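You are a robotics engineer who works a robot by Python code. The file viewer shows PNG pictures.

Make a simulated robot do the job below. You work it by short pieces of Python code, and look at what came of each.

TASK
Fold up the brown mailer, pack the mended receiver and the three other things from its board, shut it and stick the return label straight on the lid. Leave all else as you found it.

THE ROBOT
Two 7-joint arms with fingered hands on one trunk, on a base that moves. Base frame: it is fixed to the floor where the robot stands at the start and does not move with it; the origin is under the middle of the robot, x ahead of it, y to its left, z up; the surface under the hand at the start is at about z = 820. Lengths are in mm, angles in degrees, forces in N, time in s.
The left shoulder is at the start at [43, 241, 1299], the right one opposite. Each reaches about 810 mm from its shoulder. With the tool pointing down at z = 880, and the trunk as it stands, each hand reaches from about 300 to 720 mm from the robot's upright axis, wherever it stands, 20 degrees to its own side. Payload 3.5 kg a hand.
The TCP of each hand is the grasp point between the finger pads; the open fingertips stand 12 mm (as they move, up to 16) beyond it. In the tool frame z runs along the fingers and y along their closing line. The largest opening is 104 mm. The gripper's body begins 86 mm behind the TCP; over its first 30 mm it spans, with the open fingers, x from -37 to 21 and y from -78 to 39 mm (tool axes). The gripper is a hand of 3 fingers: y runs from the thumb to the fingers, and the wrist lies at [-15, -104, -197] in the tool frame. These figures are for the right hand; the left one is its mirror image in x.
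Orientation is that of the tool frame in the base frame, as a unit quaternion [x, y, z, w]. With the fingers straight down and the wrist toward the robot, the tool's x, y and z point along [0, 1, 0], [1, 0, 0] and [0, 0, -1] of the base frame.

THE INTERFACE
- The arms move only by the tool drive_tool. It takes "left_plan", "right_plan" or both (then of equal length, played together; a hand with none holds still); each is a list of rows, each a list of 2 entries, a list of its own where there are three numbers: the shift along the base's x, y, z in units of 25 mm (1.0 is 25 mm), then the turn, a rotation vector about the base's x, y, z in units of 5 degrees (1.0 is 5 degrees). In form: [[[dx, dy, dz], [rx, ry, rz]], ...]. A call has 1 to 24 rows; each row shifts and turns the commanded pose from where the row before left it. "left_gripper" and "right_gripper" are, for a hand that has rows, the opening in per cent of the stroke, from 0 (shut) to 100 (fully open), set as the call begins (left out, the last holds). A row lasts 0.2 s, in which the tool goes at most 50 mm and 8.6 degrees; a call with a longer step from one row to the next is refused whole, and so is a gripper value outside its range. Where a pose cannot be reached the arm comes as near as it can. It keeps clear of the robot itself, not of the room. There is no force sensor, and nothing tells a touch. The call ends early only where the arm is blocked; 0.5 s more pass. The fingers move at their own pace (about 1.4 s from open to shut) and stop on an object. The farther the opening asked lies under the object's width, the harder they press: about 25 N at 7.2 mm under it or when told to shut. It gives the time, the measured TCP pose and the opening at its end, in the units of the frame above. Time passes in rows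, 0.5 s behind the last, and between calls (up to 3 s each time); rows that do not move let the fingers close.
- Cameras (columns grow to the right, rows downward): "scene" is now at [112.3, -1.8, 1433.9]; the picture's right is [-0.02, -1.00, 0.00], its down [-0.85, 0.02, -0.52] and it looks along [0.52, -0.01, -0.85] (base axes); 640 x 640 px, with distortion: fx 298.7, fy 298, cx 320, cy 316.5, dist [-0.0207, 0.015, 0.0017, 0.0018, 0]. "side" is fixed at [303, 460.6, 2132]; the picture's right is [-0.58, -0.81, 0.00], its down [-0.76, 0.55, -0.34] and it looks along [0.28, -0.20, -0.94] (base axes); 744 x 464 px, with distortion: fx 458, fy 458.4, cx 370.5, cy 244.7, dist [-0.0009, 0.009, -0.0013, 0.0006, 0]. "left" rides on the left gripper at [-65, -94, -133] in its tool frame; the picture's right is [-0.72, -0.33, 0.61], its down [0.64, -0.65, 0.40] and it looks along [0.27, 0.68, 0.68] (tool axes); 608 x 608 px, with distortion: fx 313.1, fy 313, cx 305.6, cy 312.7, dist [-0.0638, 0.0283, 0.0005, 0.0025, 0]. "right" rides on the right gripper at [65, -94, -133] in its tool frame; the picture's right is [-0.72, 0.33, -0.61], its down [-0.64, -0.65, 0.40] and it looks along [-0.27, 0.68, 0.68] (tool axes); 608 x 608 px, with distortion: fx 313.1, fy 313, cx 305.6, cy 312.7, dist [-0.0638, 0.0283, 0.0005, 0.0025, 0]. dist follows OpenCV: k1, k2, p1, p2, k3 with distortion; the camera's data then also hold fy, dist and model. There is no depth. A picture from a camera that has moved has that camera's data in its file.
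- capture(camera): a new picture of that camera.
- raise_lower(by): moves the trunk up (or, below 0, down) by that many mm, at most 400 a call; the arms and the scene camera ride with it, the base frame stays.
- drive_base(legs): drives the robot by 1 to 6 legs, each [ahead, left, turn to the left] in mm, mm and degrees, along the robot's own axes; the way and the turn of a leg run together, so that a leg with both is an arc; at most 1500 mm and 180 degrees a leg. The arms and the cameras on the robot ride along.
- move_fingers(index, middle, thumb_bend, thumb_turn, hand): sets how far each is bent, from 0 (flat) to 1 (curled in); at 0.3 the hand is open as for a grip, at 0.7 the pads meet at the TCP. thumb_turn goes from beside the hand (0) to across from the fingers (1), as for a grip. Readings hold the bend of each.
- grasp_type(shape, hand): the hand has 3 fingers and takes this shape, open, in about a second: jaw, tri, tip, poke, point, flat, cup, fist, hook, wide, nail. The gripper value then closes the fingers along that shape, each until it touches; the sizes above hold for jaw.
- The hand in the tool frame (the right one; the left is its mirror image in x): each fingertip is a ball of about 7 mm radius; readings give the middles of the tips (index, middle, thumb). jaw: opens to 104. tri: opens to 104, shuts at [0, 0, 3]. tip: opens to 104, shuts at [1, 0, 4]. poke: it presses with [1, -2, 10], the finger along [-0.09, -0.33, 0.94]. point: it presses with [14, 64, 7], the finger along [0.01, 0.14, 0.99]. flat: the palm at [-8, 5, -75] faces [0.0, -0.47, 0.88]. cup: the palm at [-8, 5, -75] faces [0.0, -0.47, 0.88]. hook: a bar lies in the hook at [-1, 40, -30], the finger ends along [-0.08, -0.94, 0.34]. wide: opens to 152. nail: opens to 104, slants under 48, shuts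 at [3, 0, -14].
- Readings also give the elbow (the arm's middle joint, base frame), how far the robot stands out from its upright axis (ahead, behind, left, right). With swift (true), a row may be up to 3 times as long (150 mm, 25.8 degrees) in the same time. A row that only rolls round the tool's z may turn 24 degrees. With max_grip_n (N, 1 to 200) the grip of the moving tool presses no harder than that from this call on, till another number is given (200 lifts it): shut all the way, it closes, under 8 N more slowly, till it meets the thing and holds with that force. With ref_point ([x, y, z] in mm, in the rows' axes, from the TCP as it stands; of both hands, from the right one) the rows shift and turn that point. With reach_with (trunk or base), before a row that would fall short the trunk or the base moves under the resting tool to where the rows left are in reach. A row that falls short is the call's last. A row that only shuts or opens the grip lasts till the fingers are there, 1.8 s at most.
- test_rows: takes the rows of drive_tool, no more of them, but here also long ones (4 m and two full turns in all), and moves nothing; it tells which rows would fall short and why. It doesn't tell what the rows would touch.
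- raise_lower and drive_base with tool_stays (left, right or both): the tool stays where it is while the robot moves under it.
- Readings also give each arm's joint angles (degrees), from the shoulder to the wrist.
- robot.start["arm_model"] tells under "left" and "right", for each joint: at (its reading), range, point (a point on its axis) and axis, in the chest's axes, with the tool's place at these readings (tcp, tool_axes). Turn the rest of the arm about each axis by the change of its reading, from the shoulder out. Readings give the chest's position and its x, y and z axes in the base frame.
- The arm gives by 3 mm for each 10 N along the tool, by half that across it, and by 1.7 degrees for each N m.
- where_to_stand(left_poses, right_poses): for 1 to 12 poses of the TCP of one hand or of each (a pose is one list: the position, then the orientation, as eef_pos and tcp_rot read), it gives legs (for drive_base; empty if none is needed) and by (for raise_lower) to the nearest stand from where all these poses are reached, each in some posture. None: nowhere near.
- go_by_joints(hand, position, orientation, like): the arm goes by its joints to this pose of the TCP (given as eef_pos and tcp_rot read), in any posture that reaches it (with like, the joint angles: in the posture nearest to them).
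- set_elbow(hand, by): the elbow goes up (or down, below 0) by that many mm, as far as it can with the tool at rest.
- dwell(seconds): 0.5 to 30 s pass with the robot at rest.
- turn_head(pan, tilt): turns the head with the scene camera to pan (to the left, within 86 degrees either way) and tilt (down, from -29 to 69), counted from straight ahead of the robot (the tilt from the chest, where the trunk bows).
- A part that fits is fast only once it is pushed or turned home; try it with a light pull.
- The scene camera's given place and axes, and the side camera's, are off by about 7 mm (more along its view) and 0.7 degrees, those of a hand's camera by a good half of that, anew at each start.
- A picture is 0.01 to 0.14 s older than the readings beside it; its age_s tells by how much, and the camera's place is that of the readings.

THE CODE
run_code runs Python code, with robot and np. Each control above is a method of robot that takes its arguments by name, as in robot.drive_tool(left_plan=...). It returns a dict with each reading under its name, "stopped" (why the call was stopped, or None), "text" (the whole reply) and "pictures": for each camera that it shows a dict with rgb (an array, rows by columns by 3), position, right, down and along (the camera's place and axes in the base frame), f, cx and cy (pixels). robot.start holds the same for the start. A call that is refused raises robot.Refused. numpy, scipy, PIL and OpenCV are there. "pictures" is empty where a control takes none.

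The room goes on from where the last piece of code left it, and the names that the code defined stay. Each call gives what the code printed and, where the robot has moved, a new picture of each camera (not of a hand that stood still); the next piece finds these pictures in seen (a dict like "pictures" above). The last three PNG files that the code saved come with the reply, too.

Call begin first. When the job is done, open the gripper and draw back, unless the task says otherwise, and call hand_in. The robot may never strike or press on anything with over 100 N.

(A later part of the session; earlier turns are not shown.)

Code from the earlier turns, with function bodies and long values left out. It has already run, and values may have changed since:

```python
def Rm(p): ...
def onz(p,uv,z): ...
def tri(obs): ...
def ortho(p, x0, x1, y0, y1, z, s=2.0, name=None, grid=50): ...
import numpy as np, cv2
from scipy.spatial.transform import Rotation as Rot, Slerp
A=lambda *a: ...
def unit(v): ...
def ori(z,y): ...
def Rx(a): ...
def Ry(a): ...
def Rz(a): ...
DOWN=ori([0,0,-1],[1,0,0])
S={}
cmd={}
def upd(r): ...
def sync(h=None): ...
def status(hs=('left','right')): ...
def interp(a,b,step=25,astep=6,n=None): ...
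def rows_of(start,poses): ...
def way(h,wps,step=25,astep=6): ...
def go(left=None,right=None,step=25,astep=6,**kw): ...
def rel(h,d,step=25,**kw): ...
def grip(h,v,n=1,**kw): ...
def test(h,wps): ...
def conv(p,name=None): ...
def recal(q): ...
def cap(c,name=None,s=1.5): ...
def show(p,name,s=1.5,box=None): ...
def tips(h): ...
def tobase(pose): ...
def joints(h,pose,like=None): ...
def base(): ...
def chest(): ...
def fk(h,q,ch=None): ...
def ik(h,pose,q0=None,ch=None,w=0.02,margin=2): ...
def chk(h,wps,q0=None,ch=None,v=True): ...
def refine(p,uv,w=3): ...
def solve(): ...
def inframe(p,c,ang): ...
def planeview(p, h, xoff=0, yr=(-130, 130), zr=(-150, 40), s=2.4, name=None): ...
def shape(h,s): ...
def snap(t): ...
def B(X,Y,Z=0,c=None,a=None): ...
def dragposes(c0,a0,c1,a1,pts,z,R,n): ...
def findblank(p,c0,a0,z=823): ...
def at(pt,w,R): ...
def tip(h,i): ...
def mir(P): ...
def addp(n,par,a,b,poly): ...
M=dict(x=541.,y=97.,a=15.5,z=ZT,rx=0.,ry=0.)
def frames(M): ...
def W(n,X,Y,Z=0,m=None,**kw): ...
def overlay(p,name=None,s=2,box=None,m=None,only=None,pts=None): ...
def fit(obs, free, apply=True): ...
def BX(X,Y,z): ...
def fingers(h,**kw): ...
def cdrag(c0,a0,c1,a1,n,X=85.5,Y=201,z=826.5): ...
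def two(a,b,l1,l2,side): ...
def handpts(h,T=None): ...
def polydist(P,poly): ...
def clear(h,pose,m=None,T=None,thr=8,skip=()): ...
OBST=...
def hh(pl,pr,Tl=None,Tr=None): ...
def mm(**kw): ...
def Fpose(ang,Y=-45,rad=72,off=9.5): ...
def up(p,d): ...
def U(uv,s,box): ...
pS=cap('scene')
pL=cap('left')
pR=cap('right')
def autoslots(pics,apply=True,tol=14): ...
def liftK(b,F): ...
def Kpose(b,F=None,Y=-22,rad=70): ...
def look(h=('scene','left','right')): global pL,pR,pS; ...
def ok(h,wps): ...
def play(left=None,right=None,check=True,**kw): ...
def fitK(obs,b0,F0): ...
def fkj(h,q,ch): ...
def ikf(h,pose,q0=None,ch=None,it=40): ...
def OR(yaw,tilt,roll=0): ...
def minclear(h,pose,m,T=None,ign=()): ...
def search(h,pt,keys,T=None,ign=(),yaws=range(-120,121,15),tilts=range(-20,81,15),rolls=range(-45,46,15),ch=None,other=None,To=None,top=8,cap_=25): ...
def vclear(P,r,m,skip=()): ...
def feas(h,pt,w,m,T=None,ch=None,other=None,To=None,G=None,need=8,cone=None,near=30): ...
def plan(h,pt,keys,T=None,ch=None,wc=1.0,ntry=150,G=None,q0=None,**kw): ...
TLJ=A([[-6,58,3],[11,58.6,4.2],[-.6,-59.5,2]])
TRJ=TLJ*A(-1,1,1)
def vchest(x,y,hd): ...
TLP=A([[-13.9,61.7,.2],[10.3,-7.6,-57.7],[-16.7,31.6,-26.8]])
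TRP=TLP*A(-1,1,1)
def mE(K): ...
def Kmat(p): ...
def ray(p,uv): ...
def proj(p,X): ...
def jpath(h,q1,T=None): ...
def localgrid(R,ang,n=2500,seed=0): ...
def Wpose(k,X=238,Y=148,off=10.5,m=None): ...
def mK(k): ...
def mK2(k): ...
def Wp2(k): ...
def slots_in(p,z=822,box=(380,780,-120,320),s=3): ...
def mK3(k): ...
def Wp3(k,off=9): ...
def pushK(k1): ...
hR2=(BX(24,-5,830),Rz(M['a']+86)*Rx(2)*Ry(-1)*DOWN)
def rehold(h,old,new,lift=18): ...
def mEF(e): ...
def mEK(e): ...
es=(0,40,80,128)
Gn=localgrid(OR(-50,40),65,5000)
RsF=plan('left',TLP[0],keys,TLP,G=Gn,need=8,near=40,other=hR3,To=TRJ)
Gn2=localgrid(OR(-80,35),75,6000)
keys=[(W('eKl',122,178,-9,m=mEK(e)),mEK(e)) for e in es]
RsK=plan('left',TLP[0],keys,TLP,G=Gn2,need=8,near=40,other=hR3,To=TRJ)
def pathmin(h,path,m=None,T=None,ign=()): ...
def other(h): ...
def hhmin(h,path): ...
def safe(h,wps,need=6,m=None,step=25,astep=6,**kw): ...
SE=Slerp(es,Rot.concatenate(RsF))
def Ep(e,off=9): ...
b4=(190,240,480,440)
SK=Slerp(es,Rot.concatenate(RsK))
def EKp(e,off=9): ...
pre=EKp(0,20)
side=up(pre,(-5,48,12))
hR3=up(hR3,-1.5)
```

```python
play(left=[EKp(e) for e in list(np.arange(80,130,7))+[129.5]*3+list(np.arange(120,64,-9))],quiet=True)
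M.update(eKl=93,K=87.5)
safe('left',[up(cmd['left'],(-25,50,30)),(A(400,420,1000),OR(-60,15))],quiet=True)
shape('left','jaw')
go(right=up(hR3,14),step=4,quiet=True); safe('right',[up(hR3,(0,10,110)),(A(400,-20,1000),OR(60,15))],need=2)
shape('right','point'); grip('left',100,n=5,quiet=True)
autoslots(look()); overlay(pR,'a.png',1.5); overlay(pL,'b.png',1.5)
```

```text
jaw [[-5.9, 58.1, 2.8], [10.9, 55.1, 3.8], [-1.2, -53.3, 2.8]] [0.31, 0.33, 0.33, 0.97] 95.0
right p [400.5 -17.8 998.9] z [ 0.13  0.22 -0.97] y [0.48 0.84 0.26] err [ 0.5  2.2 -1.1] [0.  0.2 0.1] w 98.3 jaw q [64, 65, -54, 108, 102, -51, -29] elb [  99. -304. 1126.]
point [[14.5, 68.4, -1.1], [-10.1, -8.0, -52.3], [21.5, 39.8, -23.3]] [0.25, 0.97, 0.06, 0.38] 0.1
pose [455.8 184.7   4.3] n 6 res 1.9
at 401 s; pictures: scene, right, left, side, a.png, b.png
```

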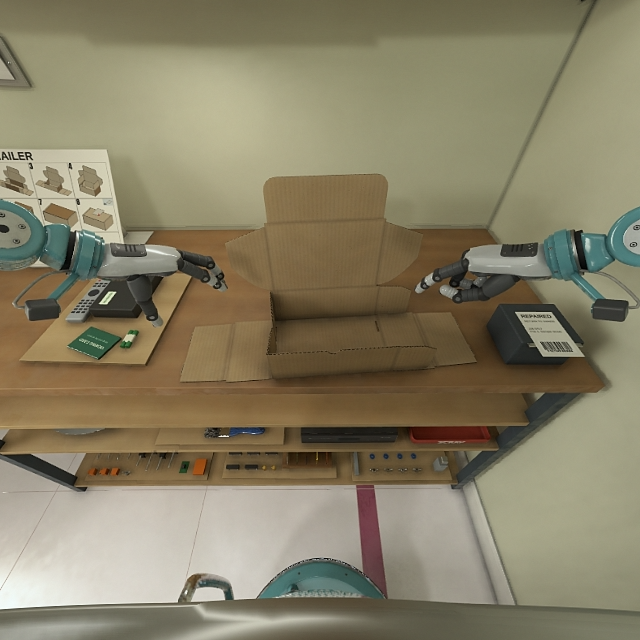

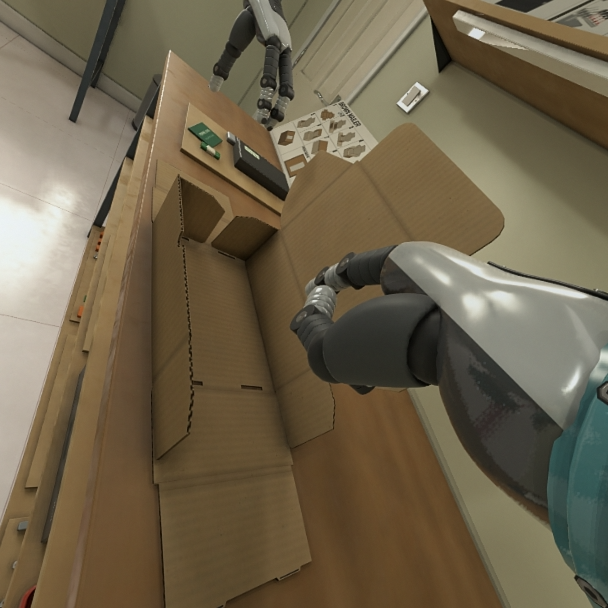

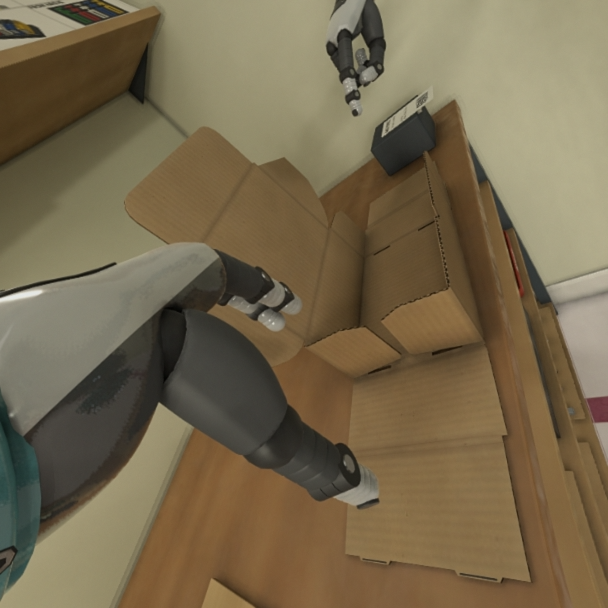

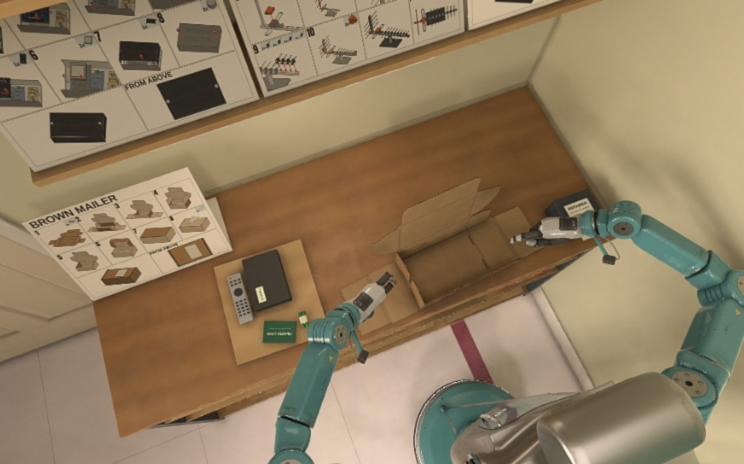

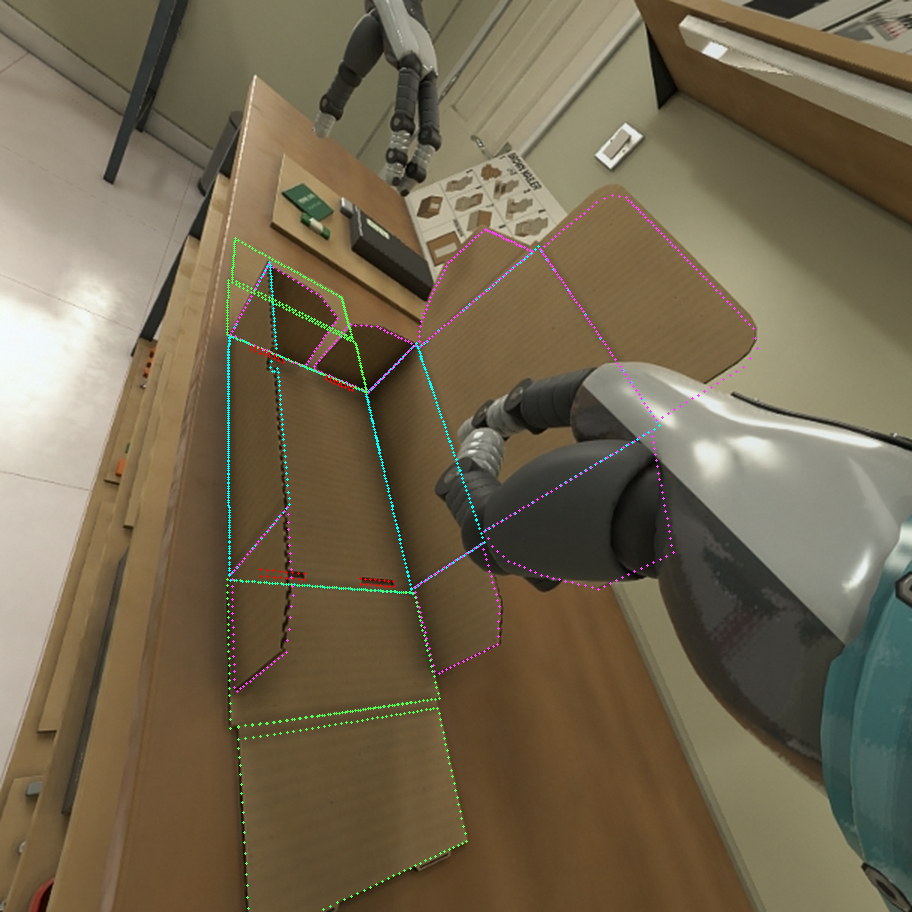

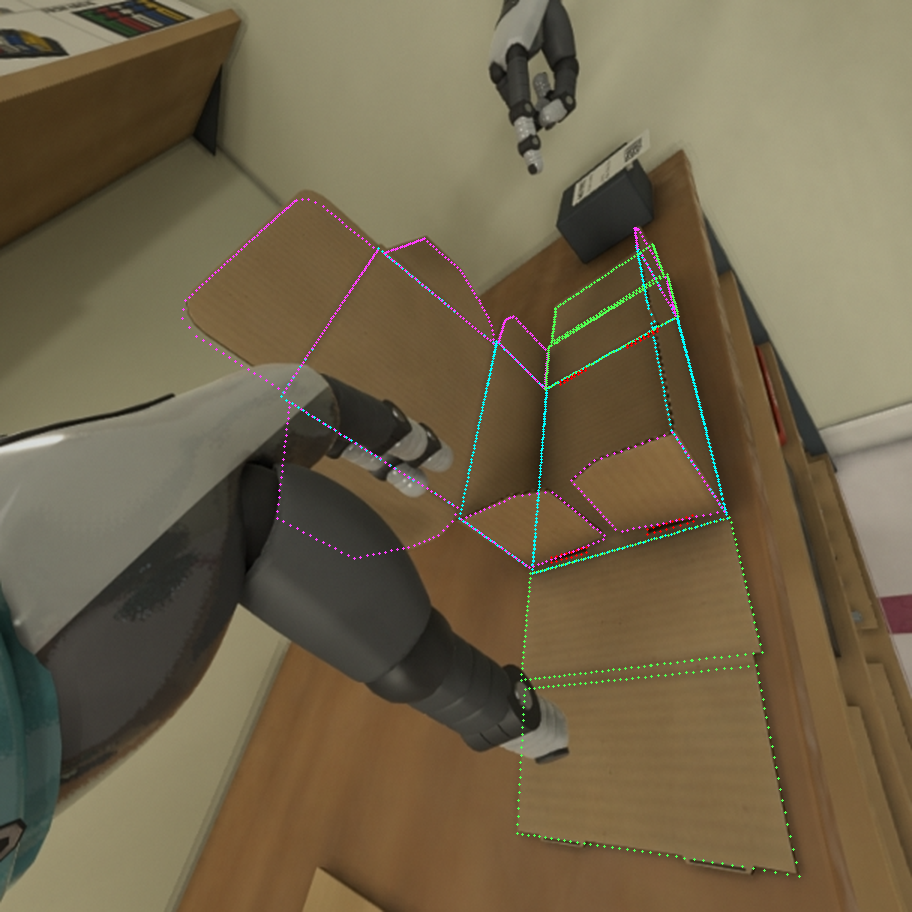

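```python
print(S['r']['stands out'],base(), onz(pS,[(487,229),(603,390)],820).round())
b5=(480,290,600,380); show(pS,'a.png',7,b5); pS1=pS; pL1=pL; show(pL,'b.png',8,(360,80,450,185))
r=upd(robot.drive_base(legs=[[10,45,0]],tool_stays='both')); print(r['stopped'],base(),r['stands out']); status(); sync()
autoslots(look())
```

```text
[556.0, 240.0, 577.0, 577.0] [-101.73701915  196.72058594    0.2       ] [[ 943. -353.  820.]
 [ 342. -343.  820.]]
None [-90.38896162 246.60757413   0.2       ] [546.0, 240.0, 565.0, 589.0]
left p [403.3 421.2 997.2] z [ 0.13 -0.23 -0.96] y [ 0.48 -0.83  0.26] err [ 3.3  1.2 -2.8] [-0.2 -0.1  0.1] w 94.9 jaw q [118, 61, -123, 112, -61, 23, 149] elb [ 138.  738. 1241.]
right p [400.8 -18.1 999.9] z [ 0.13  0.22 -0.97] y [0.48 0.84 0.26] err [ 0.8  1.9 -0.1] [-0.1  0.2  0.2] w 0.1 point q [60, 71, -51, 106, 110, -52, -39] elb [  83. -272. 1138.]
pose [457.4 185.5   4.2] n 7 res 6.3
at 405 s; pictures: scene, side, a.png, b.png
```

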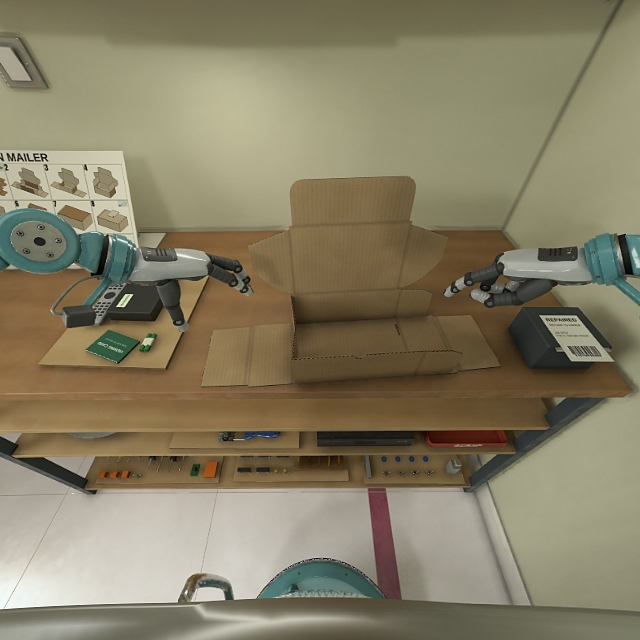

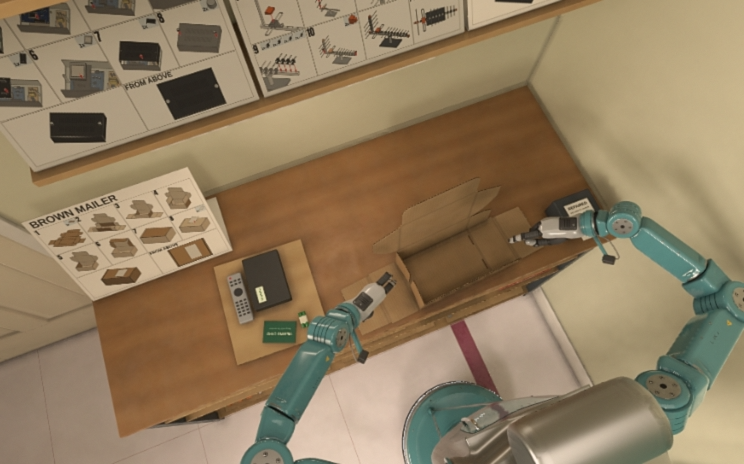

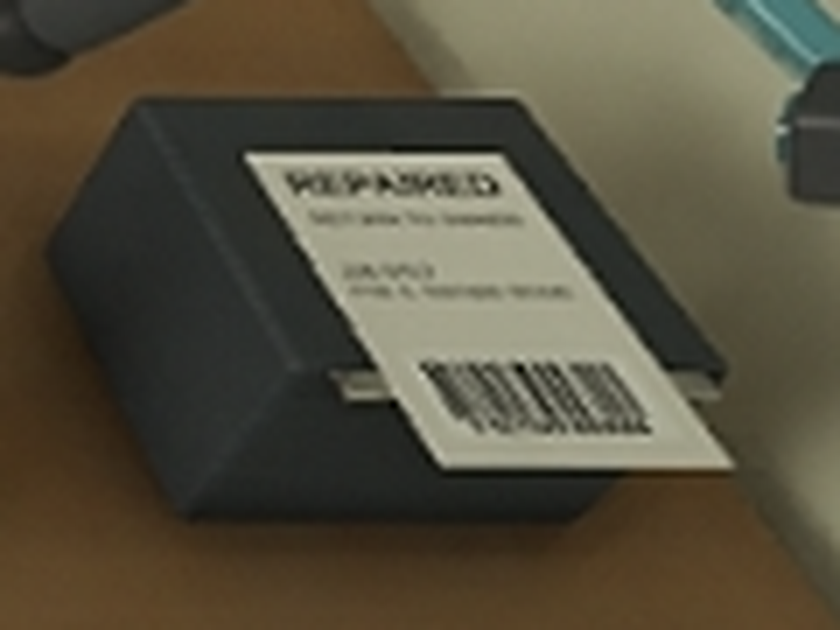

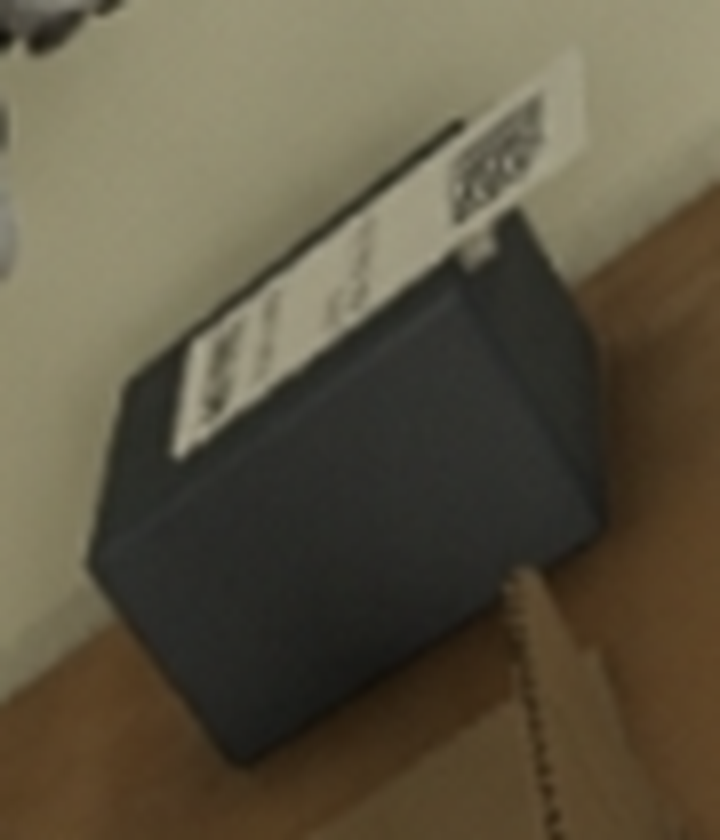

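```python
show(pS,'a.png',4,(440,440,580,620))
print(onz(pS,[(471,492),(497,598)],0).round())
b6=(360,80)
for nm,a_,b_ in (('disp top BL',(140,100),(93,562)),('disp top FL',(298,365),(452,285)),('disp bot FL',(187,520),(607,530)),('disp bot BL',(46,255),(243,768)),('label BL',(245,153),(176,458)),('label FL',(441,467),(587,140)),('label FR',(736,467),(575,46)),('label BR',(504,153),(190,338))):
    X,e=tri([(pS1,U(a_,7,b5)),(pL1,U(b_,8,b6))]); print(nm,X.round(),np.round(e,1))
```

```text
[[ 370. -348.    0.]
 [  69. -324.    0.]]
disp top BL [ 505. -180.  895.] [0.3 0.3]
disp top FL [ 401. -179.  897.] [0.7 0.7]
disp bot FL [ 400. -181.  824.] [0.4 0.4]
disp bot BL [ 504. -179.  825.] [0.3 0.3]
label BL [ 479. -199.  898.] [0.2 0.2]
label FL [ 366. -198.  899.] [0.8 0.9]
label FR [ 367. -274.  898.] [0.9 0.8]
label BR [ 478. -273.  901.] [0.7 0.6]
at 405 s; pictures: a.png
```

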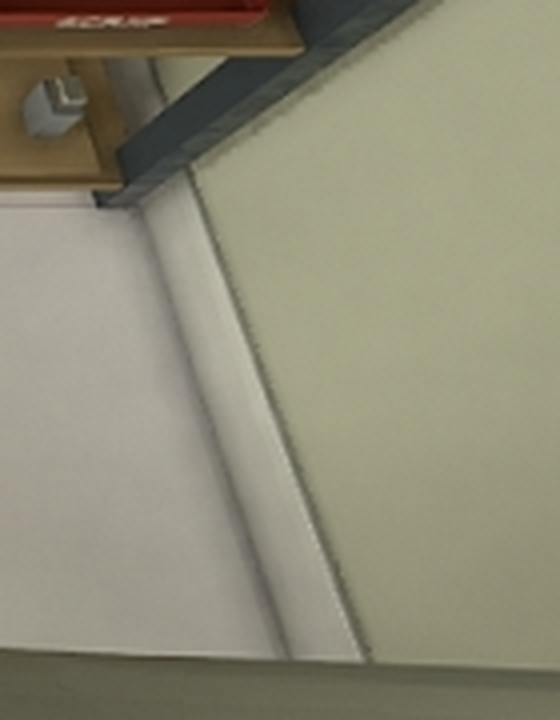

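```python
OBST['disp']=((362,-295,820),(508,-176,903)); OBST['wall']=((-500,-500,0),(1000,-372,2000))
hL=(BX(8,25,829),Rz(M['a']-86)*Ry(-1)*DOWN)
print(clear('left',hL,mm(eFr=128,eKr=128),TLJ,thr=20)); chk('left',hL)
def mEF(e): return mm(eFr=e)
def mEK(e): return mm(eKr=e)
keys=[(W('eFr',-118,-178,-9,m=mEF(e)),mEF(e)) for e in es]
RsF=plan('right',TRP[0],keys,TRP,G=localgrid(OR(40,35),50,4000),need=8,near=40,other=hL,To=TLJ)
keys=[(W('eKr',118,-177,-9,m=mEK(e)),mEK(e)) for e in es]
RsK=plan('right',TRP[0],keys,TRP,G=localgrid(OR(80,35),75,8000),need=8,near=40,other=hL,To=TLJ)
safe('left',[up(hL,(-25,0,130)),up(hL,60),up(hL,12)],need=2,lg=100); go(left=hL,step=4); print(tips('left').round(1).tolist())
```

```text
{'base:index': -3, 'base:middle': -4, 'base:thumb': -4, 'table:index': 0, 'table:middle': -1, 'table:thumb': -1}
left [464. 211. 829.] ep 0 er 0 [87, 6, -111, 54, -52, 38, 126] elb [ 272.  493. 1133.] wr [ 463.  320. 1024.]
2046 150 | 1885 150 | 1356 150 | 309 150 | 
z [ 0.38  0.26 -0.89] y [0.36 0.84 0.4 ] cl 26 [24, 72, -44, 98, 142, -29, -103]
z [ 0.34  0.24 -0.91] y [0.28 0.9  0.34] cl 28 [38, 64, -49, 88, 125, -41, -91]
z [ 0.18  0.32 -0.93] y [0.29 0.89 0.36] cl 33 [47, 53, -51, 76, 122, -52, -84]
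z [ 0.02  0.41 -0.91] y [0.31 0.86 0.4 ] cl 26 [50, 47, -54, 71, 124, -57, -77]
0 0 | left p [463.1 210.4 841.4] z [ 0.   -0.02 -1.  ] y [ 0.14 -0.99  0.02] err [-0.4 -0.7  0.4] [-0.2  0.  -0.1] w 94.9 jaw q [89, 7, -111, 56, -53, 38, 128] elb [ 275.  496. 1145.]
left p [462.8 209.2 832.8] z [ 0.01 -0.02 -1.  ] y [ 0.14 -0.99  0.03] err [-0.7 -1.9  3.8] [-0.4 -0.4  0. ] w 94.6 jaw q [88, 6, -110, 55, -53, 38, 126] elb [ 275.  495. 1132.]
[[466.2, 150.9, 831.3], [482.2, 154.0, 831.2], [454.4, 268.8, 830.4]]
at 411 s; pictures: scene, left, side
```

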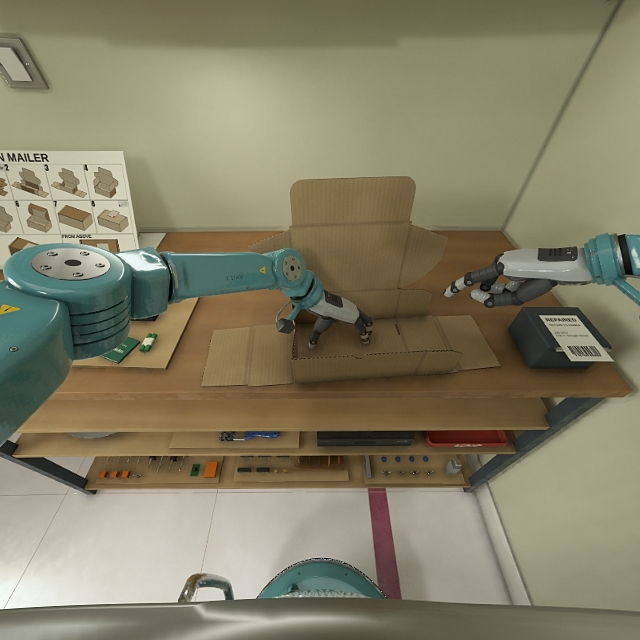

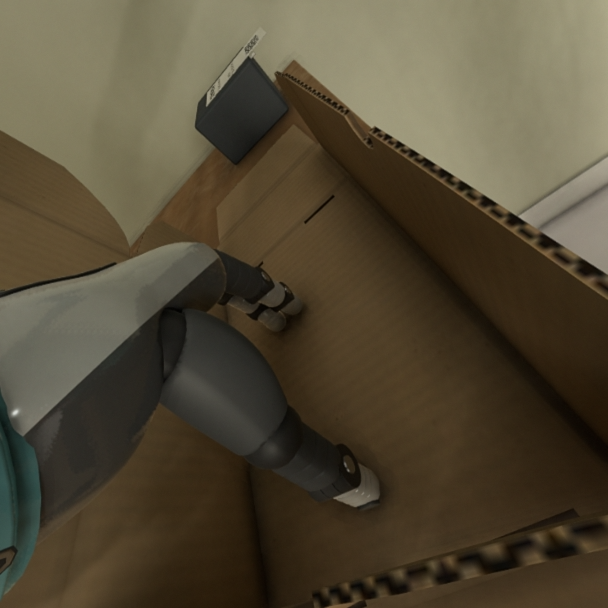

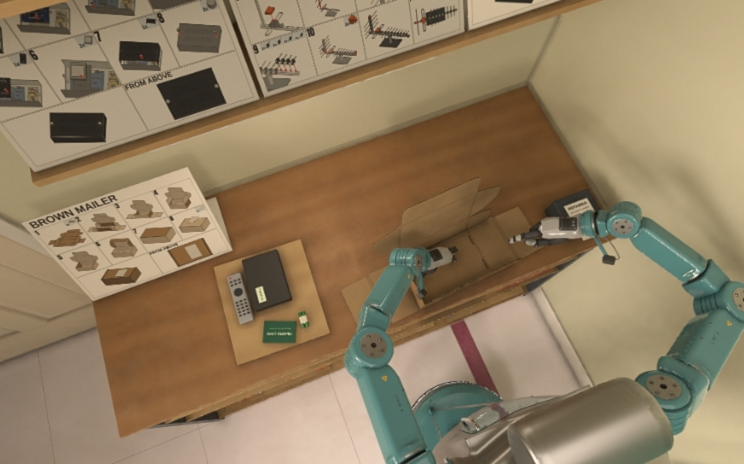

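```python
import inspect
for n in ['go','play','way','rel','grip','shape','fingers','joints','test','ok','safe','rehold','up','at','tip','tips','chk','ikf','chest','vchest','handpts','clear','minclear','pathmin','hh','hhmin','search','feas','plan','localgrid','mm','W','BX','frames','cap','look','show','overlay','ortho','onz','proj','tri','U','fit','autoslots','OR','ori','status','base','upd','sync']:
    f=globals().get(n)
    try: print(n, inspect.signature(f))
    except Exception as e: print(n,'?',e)
print(M); status()
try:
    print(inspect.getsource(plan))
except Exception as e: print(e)
pS,pL,pR=look()
overlay(pS,'s.png',2,(0,100,640,560))
```

```text
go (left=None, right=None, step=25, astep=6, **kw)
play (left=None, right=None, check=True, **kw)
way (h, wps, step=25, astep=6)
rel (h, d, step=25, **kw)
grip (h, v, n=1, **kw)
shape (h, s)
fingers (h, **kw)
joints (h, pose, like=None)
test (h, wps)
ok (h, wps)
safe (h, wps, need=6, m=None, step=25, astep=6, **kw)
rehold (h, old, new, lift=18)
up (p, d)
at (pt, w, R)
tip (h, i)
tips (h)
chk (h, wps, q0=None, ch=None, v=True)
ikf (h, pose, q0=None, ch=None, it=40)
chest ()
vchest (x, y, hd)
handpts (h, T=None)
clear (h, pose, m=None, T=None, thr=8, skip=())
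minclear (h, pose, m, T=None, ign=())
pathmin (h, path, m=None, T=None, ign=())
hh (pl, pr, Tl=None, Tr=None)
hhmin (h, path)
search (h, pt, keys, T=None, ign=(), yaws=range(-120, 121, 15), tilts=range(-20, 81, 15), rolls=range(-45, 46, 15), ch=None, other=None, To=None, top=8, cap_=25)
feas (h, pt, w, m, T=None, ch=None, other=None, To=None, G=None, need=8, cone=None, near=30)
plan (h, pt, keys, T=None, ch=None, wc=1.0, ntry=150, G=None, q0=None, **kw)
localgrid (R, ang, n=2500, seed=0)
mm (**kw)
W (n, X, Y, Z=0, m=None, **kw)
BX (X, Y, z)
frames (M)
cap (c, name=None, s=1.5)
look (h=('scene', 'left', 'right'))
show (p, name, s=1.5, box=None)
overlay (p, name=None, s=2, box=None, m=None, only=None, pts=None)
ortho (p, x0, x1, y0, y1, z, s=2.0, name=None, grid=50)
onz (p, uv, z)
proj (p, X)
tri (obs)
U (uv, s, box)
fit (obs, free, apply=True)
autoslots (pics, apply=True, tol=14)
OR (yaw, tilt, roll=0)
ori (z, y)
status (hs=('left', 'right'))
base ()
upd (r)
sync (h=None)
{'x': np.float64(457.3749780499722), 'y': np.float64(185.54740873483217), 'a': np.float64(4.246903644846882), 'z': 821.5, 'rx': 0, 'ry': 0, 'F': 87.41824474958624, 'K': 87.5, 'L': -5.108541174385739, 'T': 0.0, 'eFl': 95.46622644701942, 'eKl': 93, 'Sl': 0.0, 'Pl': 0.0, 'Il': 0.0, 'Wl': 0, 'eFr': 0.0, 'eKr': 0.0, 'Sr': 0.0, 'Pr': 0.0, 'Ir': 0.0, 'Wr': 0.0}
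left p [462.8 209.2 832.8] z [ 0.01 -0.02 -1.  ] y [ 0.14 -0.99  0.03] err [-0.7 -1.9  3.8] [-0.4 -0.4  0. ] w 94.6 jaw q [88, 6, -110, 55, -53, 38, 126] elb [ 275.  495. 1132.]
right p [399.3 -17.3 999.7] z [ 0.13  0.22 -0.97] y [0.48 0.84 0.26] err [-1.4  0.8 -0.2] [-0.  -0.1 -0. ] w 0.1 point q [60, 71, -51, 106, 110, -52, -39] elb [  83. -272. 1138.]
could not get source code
at 412 s; pictures: s.png
```

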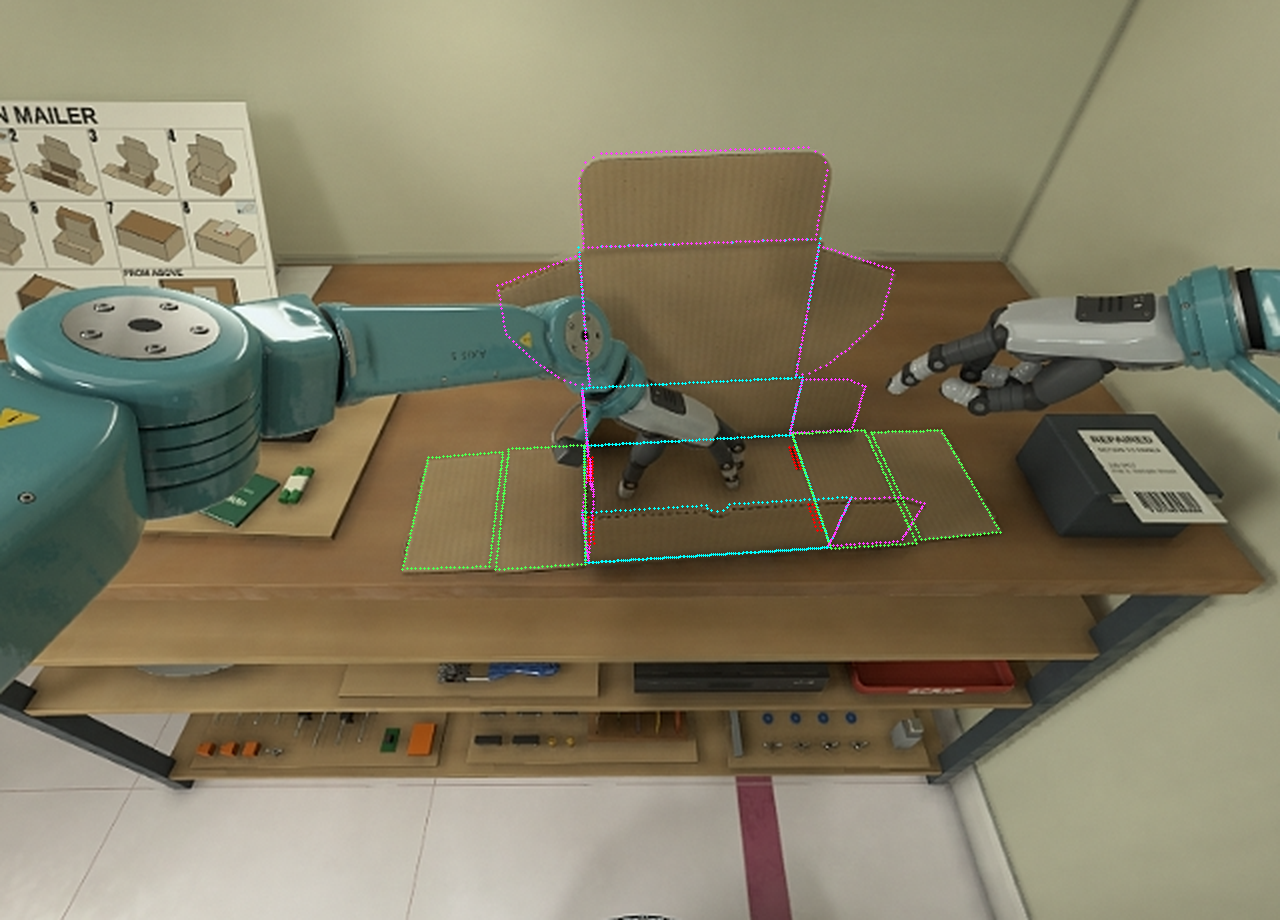

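```python
from scipy.spatial.transform import Slerp, Rotation as Rot
print(es if 'es' in globals() else None)
for R_ in RsF: print(np.round(R_.apply([0,0,1]),2), np.round(R_.apply([0,1,0]),2))
slF=Slerp([0,40,80,128],Rot.concatenate(RsF))
def pEF(e): 
    return at(TRP[0],W('eFr',-118,-178,-9,m=mm(eFr=e)),slF(np.clip(e,0,128)))
for e in (0,20,40,60,80,100,115,128):
    print(e,np.round(pEF(e)[0]), clear('right',pEF(e),mm(eFr=e),TRP,thr=10), round(hh(cmd['left'],pEF(e),TLJ,TRP)))
pre=up(pEF(0),np.array([-25,0,0]))
print(chk('right',[up(pre,100),pre,pEF(0),pEF(40),pEF(80),pEF(128)]))
print(TRP, tips('right'))
```

```text
(0, 40, 80, 128)
[ 0.38  0.26 -0.89] [0.36 0.84 0.4 ]
[ 0.34  0.24 -0.91] [0.28 0.9  0.34]
[ 0.18  0.32 -0.93] [0.29 0.89 0.36]
[ 0.02  0.41 -0.91] [0.31 0.86 0.4 ]
Traceback (most recent call last):
  File "code81", line 8, in <module>
    print(e,np.round(pEF(e)[0]), clear('right',pEF(e),mm(eFr=e),TRP,thr=10), round(hh(cmd['left'],pEF(e),TLJ,TRP)))
                                                                             ~~~~~^^^^^^^^^^^^^^^^^^^^^^^^^^^^^^^^
TypeError: type tuple doesn't define __round__ method
at 412 s; pictures: none, as the robot has not moved
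```

```python
for e in (0,20,40,60,80,100,115,128):
    print(e,np.round(pEF(e)[0]), clear('right',pEF(e),mm(eFr=e),TRP,thr=10), hh(cmd['left'],pEF(e),TLJ,TRP))
pre=up(pEF(0),np.array([-25,0,0]))
print(chk('right',[up(pre,100),pre,pEF(0),pEF(40),pEF(80),pEF(128)]))
print(TRP, tips('right'))
print(pathmin('right',way('right',[up(pre,100),pre])))
```

```text
0 [371. -57. 839.] {'eFr:index': 1} (161, 'index', 'index')
20 [394. -56. 842.] {'eFr:index': 1} (151, 'index', 'index')
40 [416. -49. 845.] {'eFr:index': 1} (137, 'index', 'index')
60 [430. -33. 844.] {'eFr:index': 1} (119, 'index', 'index')
80 [438. -14. 842.] {'eFr:index': 1} (99, 'index', 'index')
100 [439.   7. 840.] {'eFr:index': 1} (79, 'index', 'index')
115 [435.  22. 839.] {'eFr:index': 1} (66, 'index', 'index')
128 [429.  35. 838.] {'eFr:index': 1} (57, 'index', 'index')
right [346. -57. 939.] ep 0 er 0 [47, 90, -64, 115, 150, -25, -97] elb [   5. -296. 1184.] wr [ 246. -204. 1075.]
right [346. -57. 839.] ep 0 er 0 [32, 79, -61, 103, 161, -24, -119] elb [  26. -285. 1127.] wr [ 246. -204.  975.]
right [371. -57. 839.] ep 0 er 0 [38, 75, -63, 98, 155, -26, -113] elb [  41. -279. 1116.] wr [ 271. -204.  975.]
right [416. -49. 845.] ep 0 er 0 [53, 67, -70, 88, 140, -35, -100] elb [  86. -262. 1105.] wr [ 334. -195.  993.]
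right [438. -14. 842.] ep 0 er 0 [60, 57, -74, 76, 139, -46, -92] elb [ 132. -232. 1090.] wr [ 386. -175.  989.]
right [429.  35. 838.] ep 0 er 0 [62, 51, -76, 71, 141, -51, -85] elb [ 155. -209. 1077.] wr [ 406. -141.  974.]
[(array([ 47.06493565,  89.81931322, -63.65473744, 114.70608314, 150.06697674, -25.04763785, -97.03871394]), np.float64(0.02088497691652706), np.float64(0.010114930646210395)), (array([  32.42462567,   78.90795658,  -60.5215666 ,  103.03280822,  160.56471344,  -23.8233391 , -119.19944654]), np.float64(0.006164436375051022), np.float64(0.003418985576738294)), (array([  38.31397385,   75.28993169,  -63.13413335,   98.27801203,  155.03692831,  -25.90297846, -113.06297743]), np.float64(0.0023088067428656774), np.float64(0.0011083599902216416)), (array([ 53.4521499 ,  67.36765022, -70.47068261,  88.20116509, 139.76880755, -35.05939941, -99.68012762]), np.float64(0.003745778012446882), np.float64(0.0020004905836204507)), (array([ 60.33902807,  57.22704239, -73.65011166,  75.96370126, 138.94043661, -45.53976569, -91.53121939]), np.float64(0.0030676370016838087), np.float64(0.0010701363859441661)), (array([ 61.84885286,  50.54947159, -75.59452186,  71.44300438, 140.77161842, -50.50046261, -85.38392626]), np.float64(0.00022648510340214542), np.float64(0.0))]
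[[ 13.9  61.7   0.2]
 [-10.3  -7.6 -57.7]
 [ 16.7  31.6 -26.8]] [[ 416.9364035    42.19563628 1015.19464727]
 [ 397.35131819  -40.69090882 1053.11937634]
 [ 395.28245194   11.02824014 1033.30651629]]
(24, 'eFr:index')
at 412 s; pictures: none, as the robot has not moved
```

```python
r=go(right=[up(pre,100),pre],step=30,astep=6)
r=play(right=way('right',[pEF(0)],step=10)+[pEF(e) for e in range(8,129,8)]+[pEF(128)]*3)
pS,pL,pR=look(); overlay(pS,'s.png',3,(250,250,550,450),m=mm(eFr=128)); status()
```

```text
right p [345.7 -56.4 836.7] z [ 0.38  0.27 -0.89] y [0.36 0.84 0.41] err [-0.4  0.7 -2.3] [ 0.2 -0.1 -0. ] w 0.1 point q [20, 77, -46, 103, 152, -25, -113] elb [  17. -285. 1116.]
right p [429.1  34.9 838.9] z [ 0.02  0.41 -0.91] y [0.31 0.86 0.4 ] err [0.  0.1 1.4] [-0.  -0.1 -0.1] w 0.1 point q [53, 48, -60, 72, 128, -55, -79] elb [ 144. -202. 1052.]
left p [465.  208.7 833.6] z [ 0.   -0.02 -1.  ] y [ 0.14 -0.99  0.02] err [ 1.5 -2.4  4.6] [-0.2 -0.1  0. ] w 90.8 jaw q [88, 6, -110, 55, -53, 38, 126] elb [ 271.  492. 1136.]
right p [429.1  34.9 838.9] z [ 0.02  0.41 -0.91] y [0.31 0.86 0.4 ] err [0.  0.1 1.4] [-0.  -0.1 -0.1] w 0.1 point q [53, 48, -60, 72, 128, -55, -79] elb [ 144. -202. 1052.]
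at 420 s; pictures: scene, right, left, side, s.png
```

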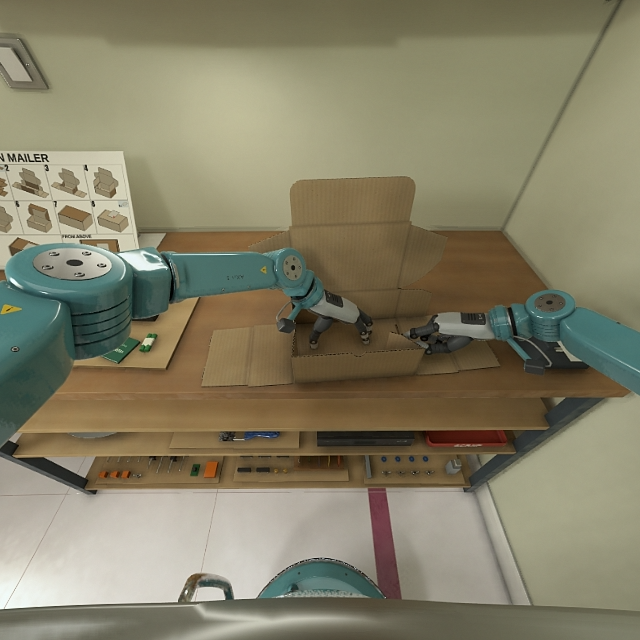

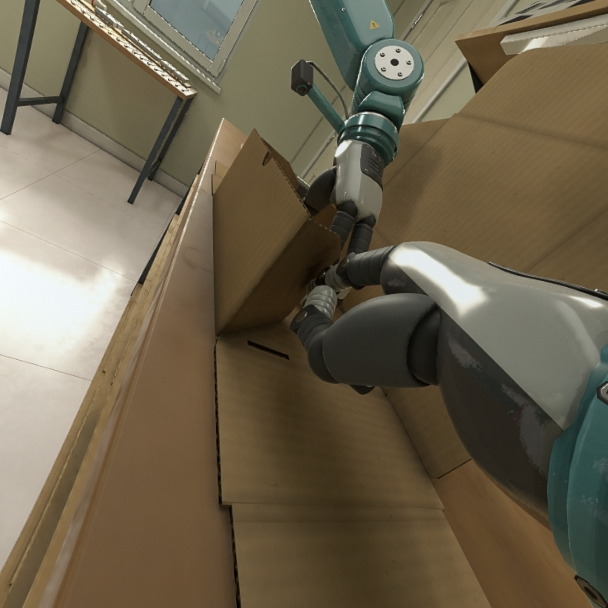

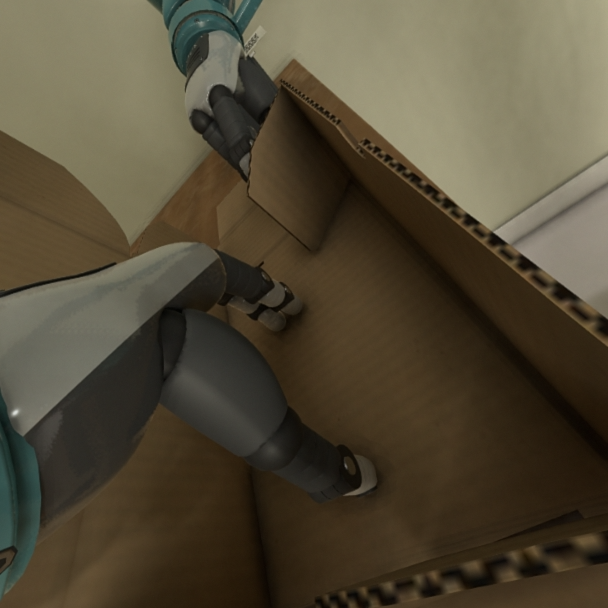

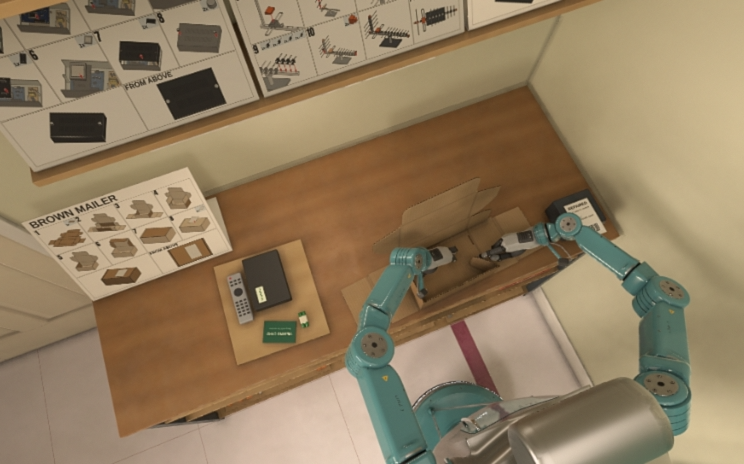

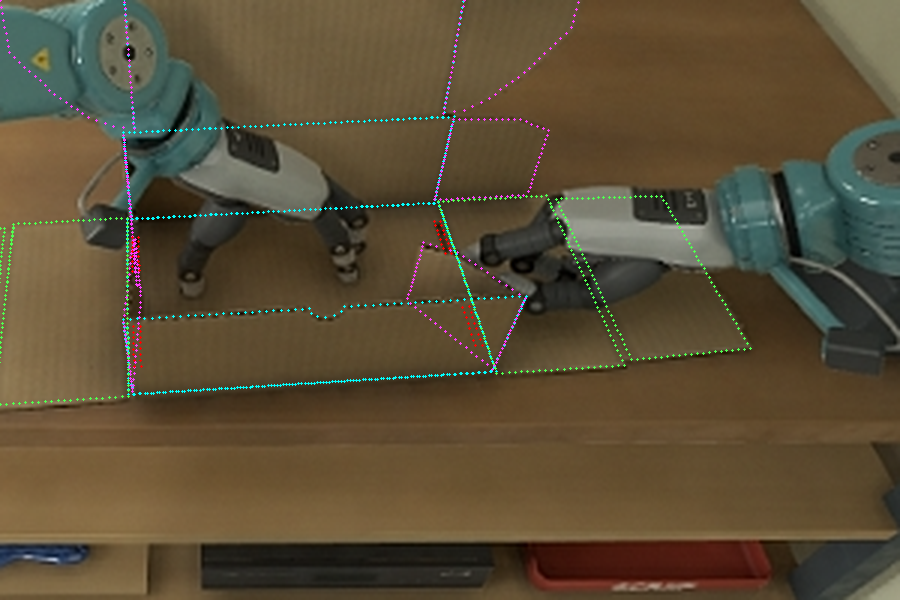

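```python
r=play(right=[pEF(e) for e in range(120,63,-8)])
r=go(right=up(pEF(64),np.array([0,-25,70])))
M['eFr']=94
pS,pL,pR=look(); overlay(pS,'s.png',3,(250,250,550,450)); overlay(pL,'l.png',1.5); overlay(pR,'r.png',1.5)
```

```text
right p [432.  -31.  842.9] z [ 0.24  0.29 -0.93] y [0.29 0.89 0.35] err [ 0.1 -1.2 -0.5] [0.2 0.1 0. ] w 96.0 point q [46, 58, -54, 80, 126, -47, -88] elb [ 102. -237. 1067.]
right p [431.7 -54.5 912.4] z [ 0.24  0.29 -0.93] y [0.28 0.89 0.35] err [-0.2  0.4 -1. ] [0.  0.1 0.1] w 96.0 point q [52, 65, -53, 85, 128, -52, -81] elb [  95. -258. 1099.]
at 426 s; pictures: scene, right, side, s.png, l.png, r.png
```

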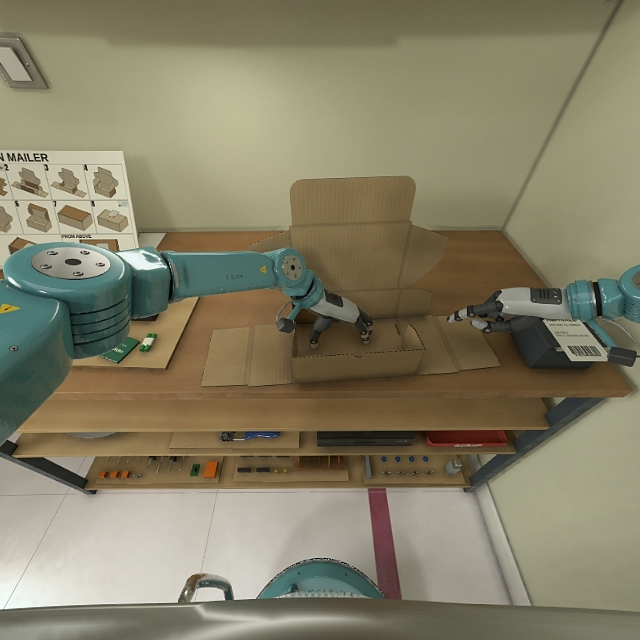

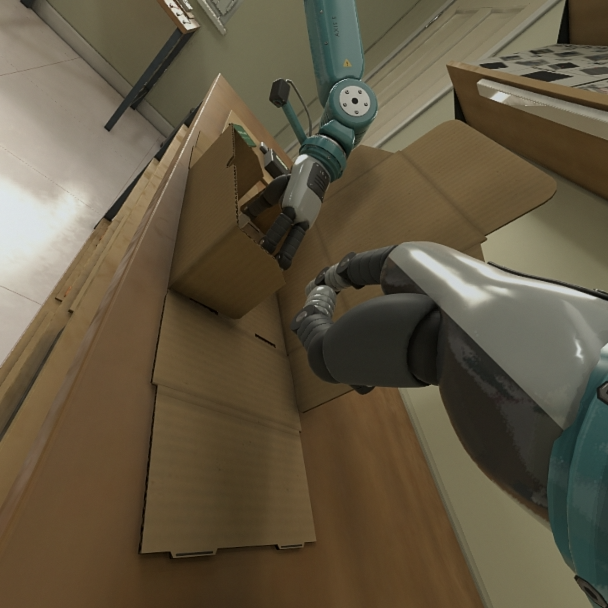

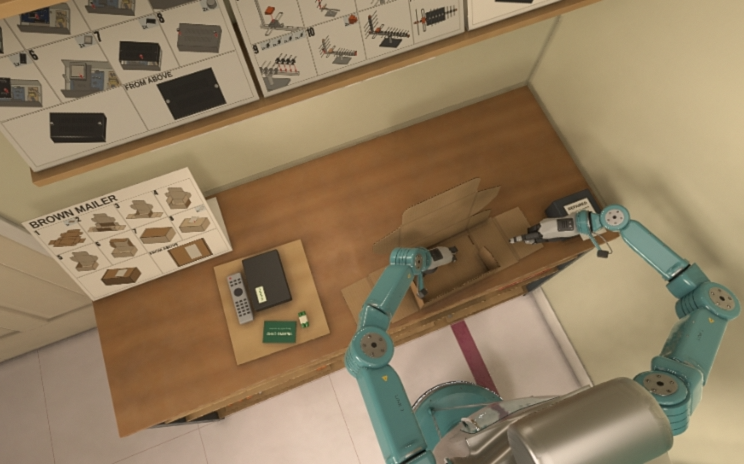

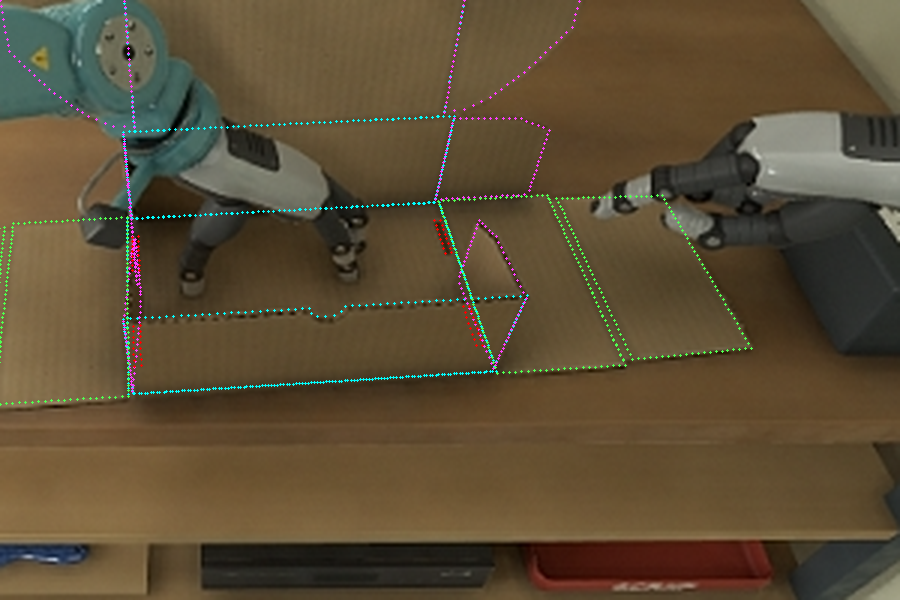

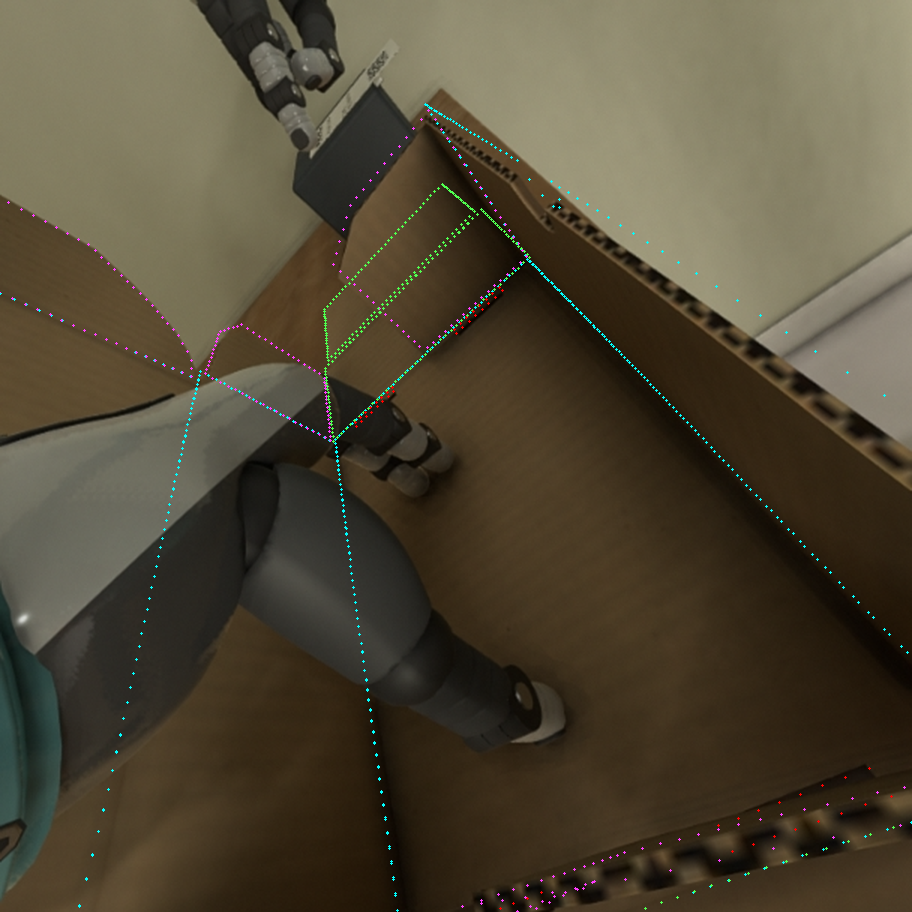

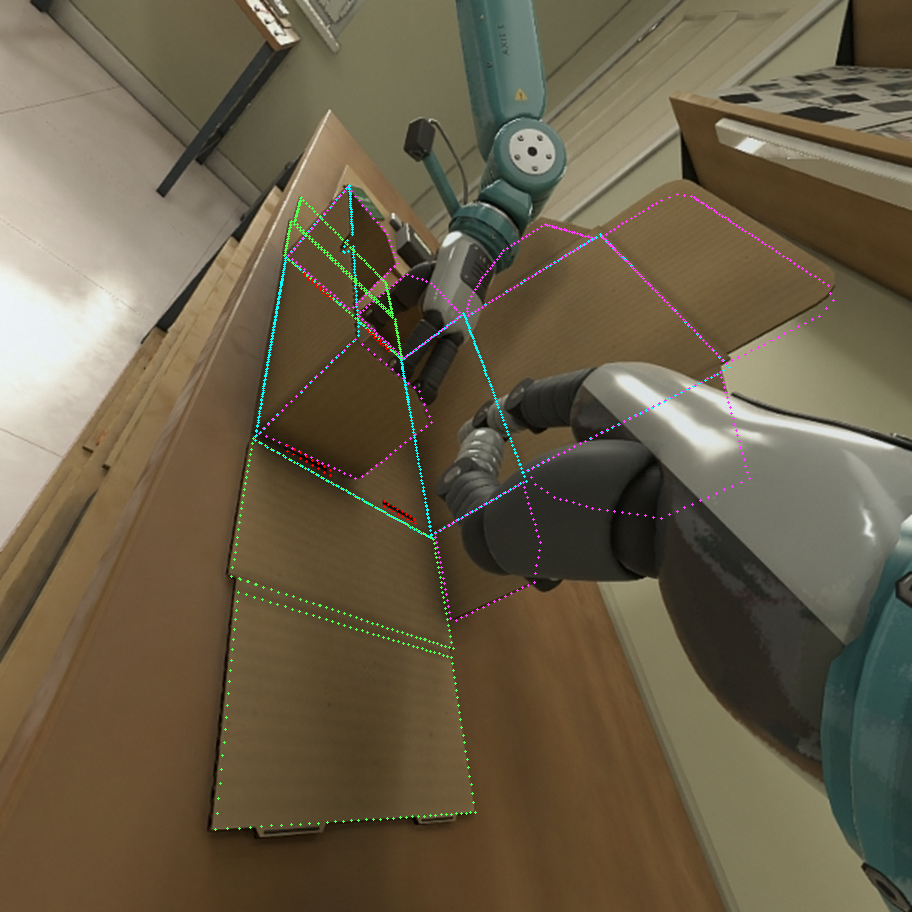

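```python
Rm=ori((-0.19,0.78,-0.6),(0.94,0.31,0.1))
for (bx,by,ba) in [(M['x'],M['y'],M['a']),(397,185,0),(397,205,0)]:
  for ch,nm in [(None,'now'),(vchest(-40,247,0),'-40'),(vchest(-90,247,15),'hd15')]:
    print('box',round(bx),round(by),nm)
    for e in (0,64,128):
        m=mm(x=bx,y=by,a=ba,eKr=e)
        p=at(TRP[0],W('eKr',118,-177,-9,m=m),Rm)
        q,ep,er=ikf('right',p,ch=ch)[:3]
        print('  ',e,np.round(p[0]),np.round(q),round(ep,1),round(er,1),clear('right',p,m,TRP,thr=12))
print(OBST)
```

```text
box 457 186 now
Traceback (most recent call last):
  File "code85", line 9, in <module>
    print('  ',e,np.round(p[0]),np.round(q),round(ep,1),round(er,1),clear('right',p,m,TRP,thr=12))
                                                        ~~~~~^^^^^^
TypeError: type numpy.ndarray doesn't define __round__ method
at 426 s; pictures: none, as the robot has not moved
```

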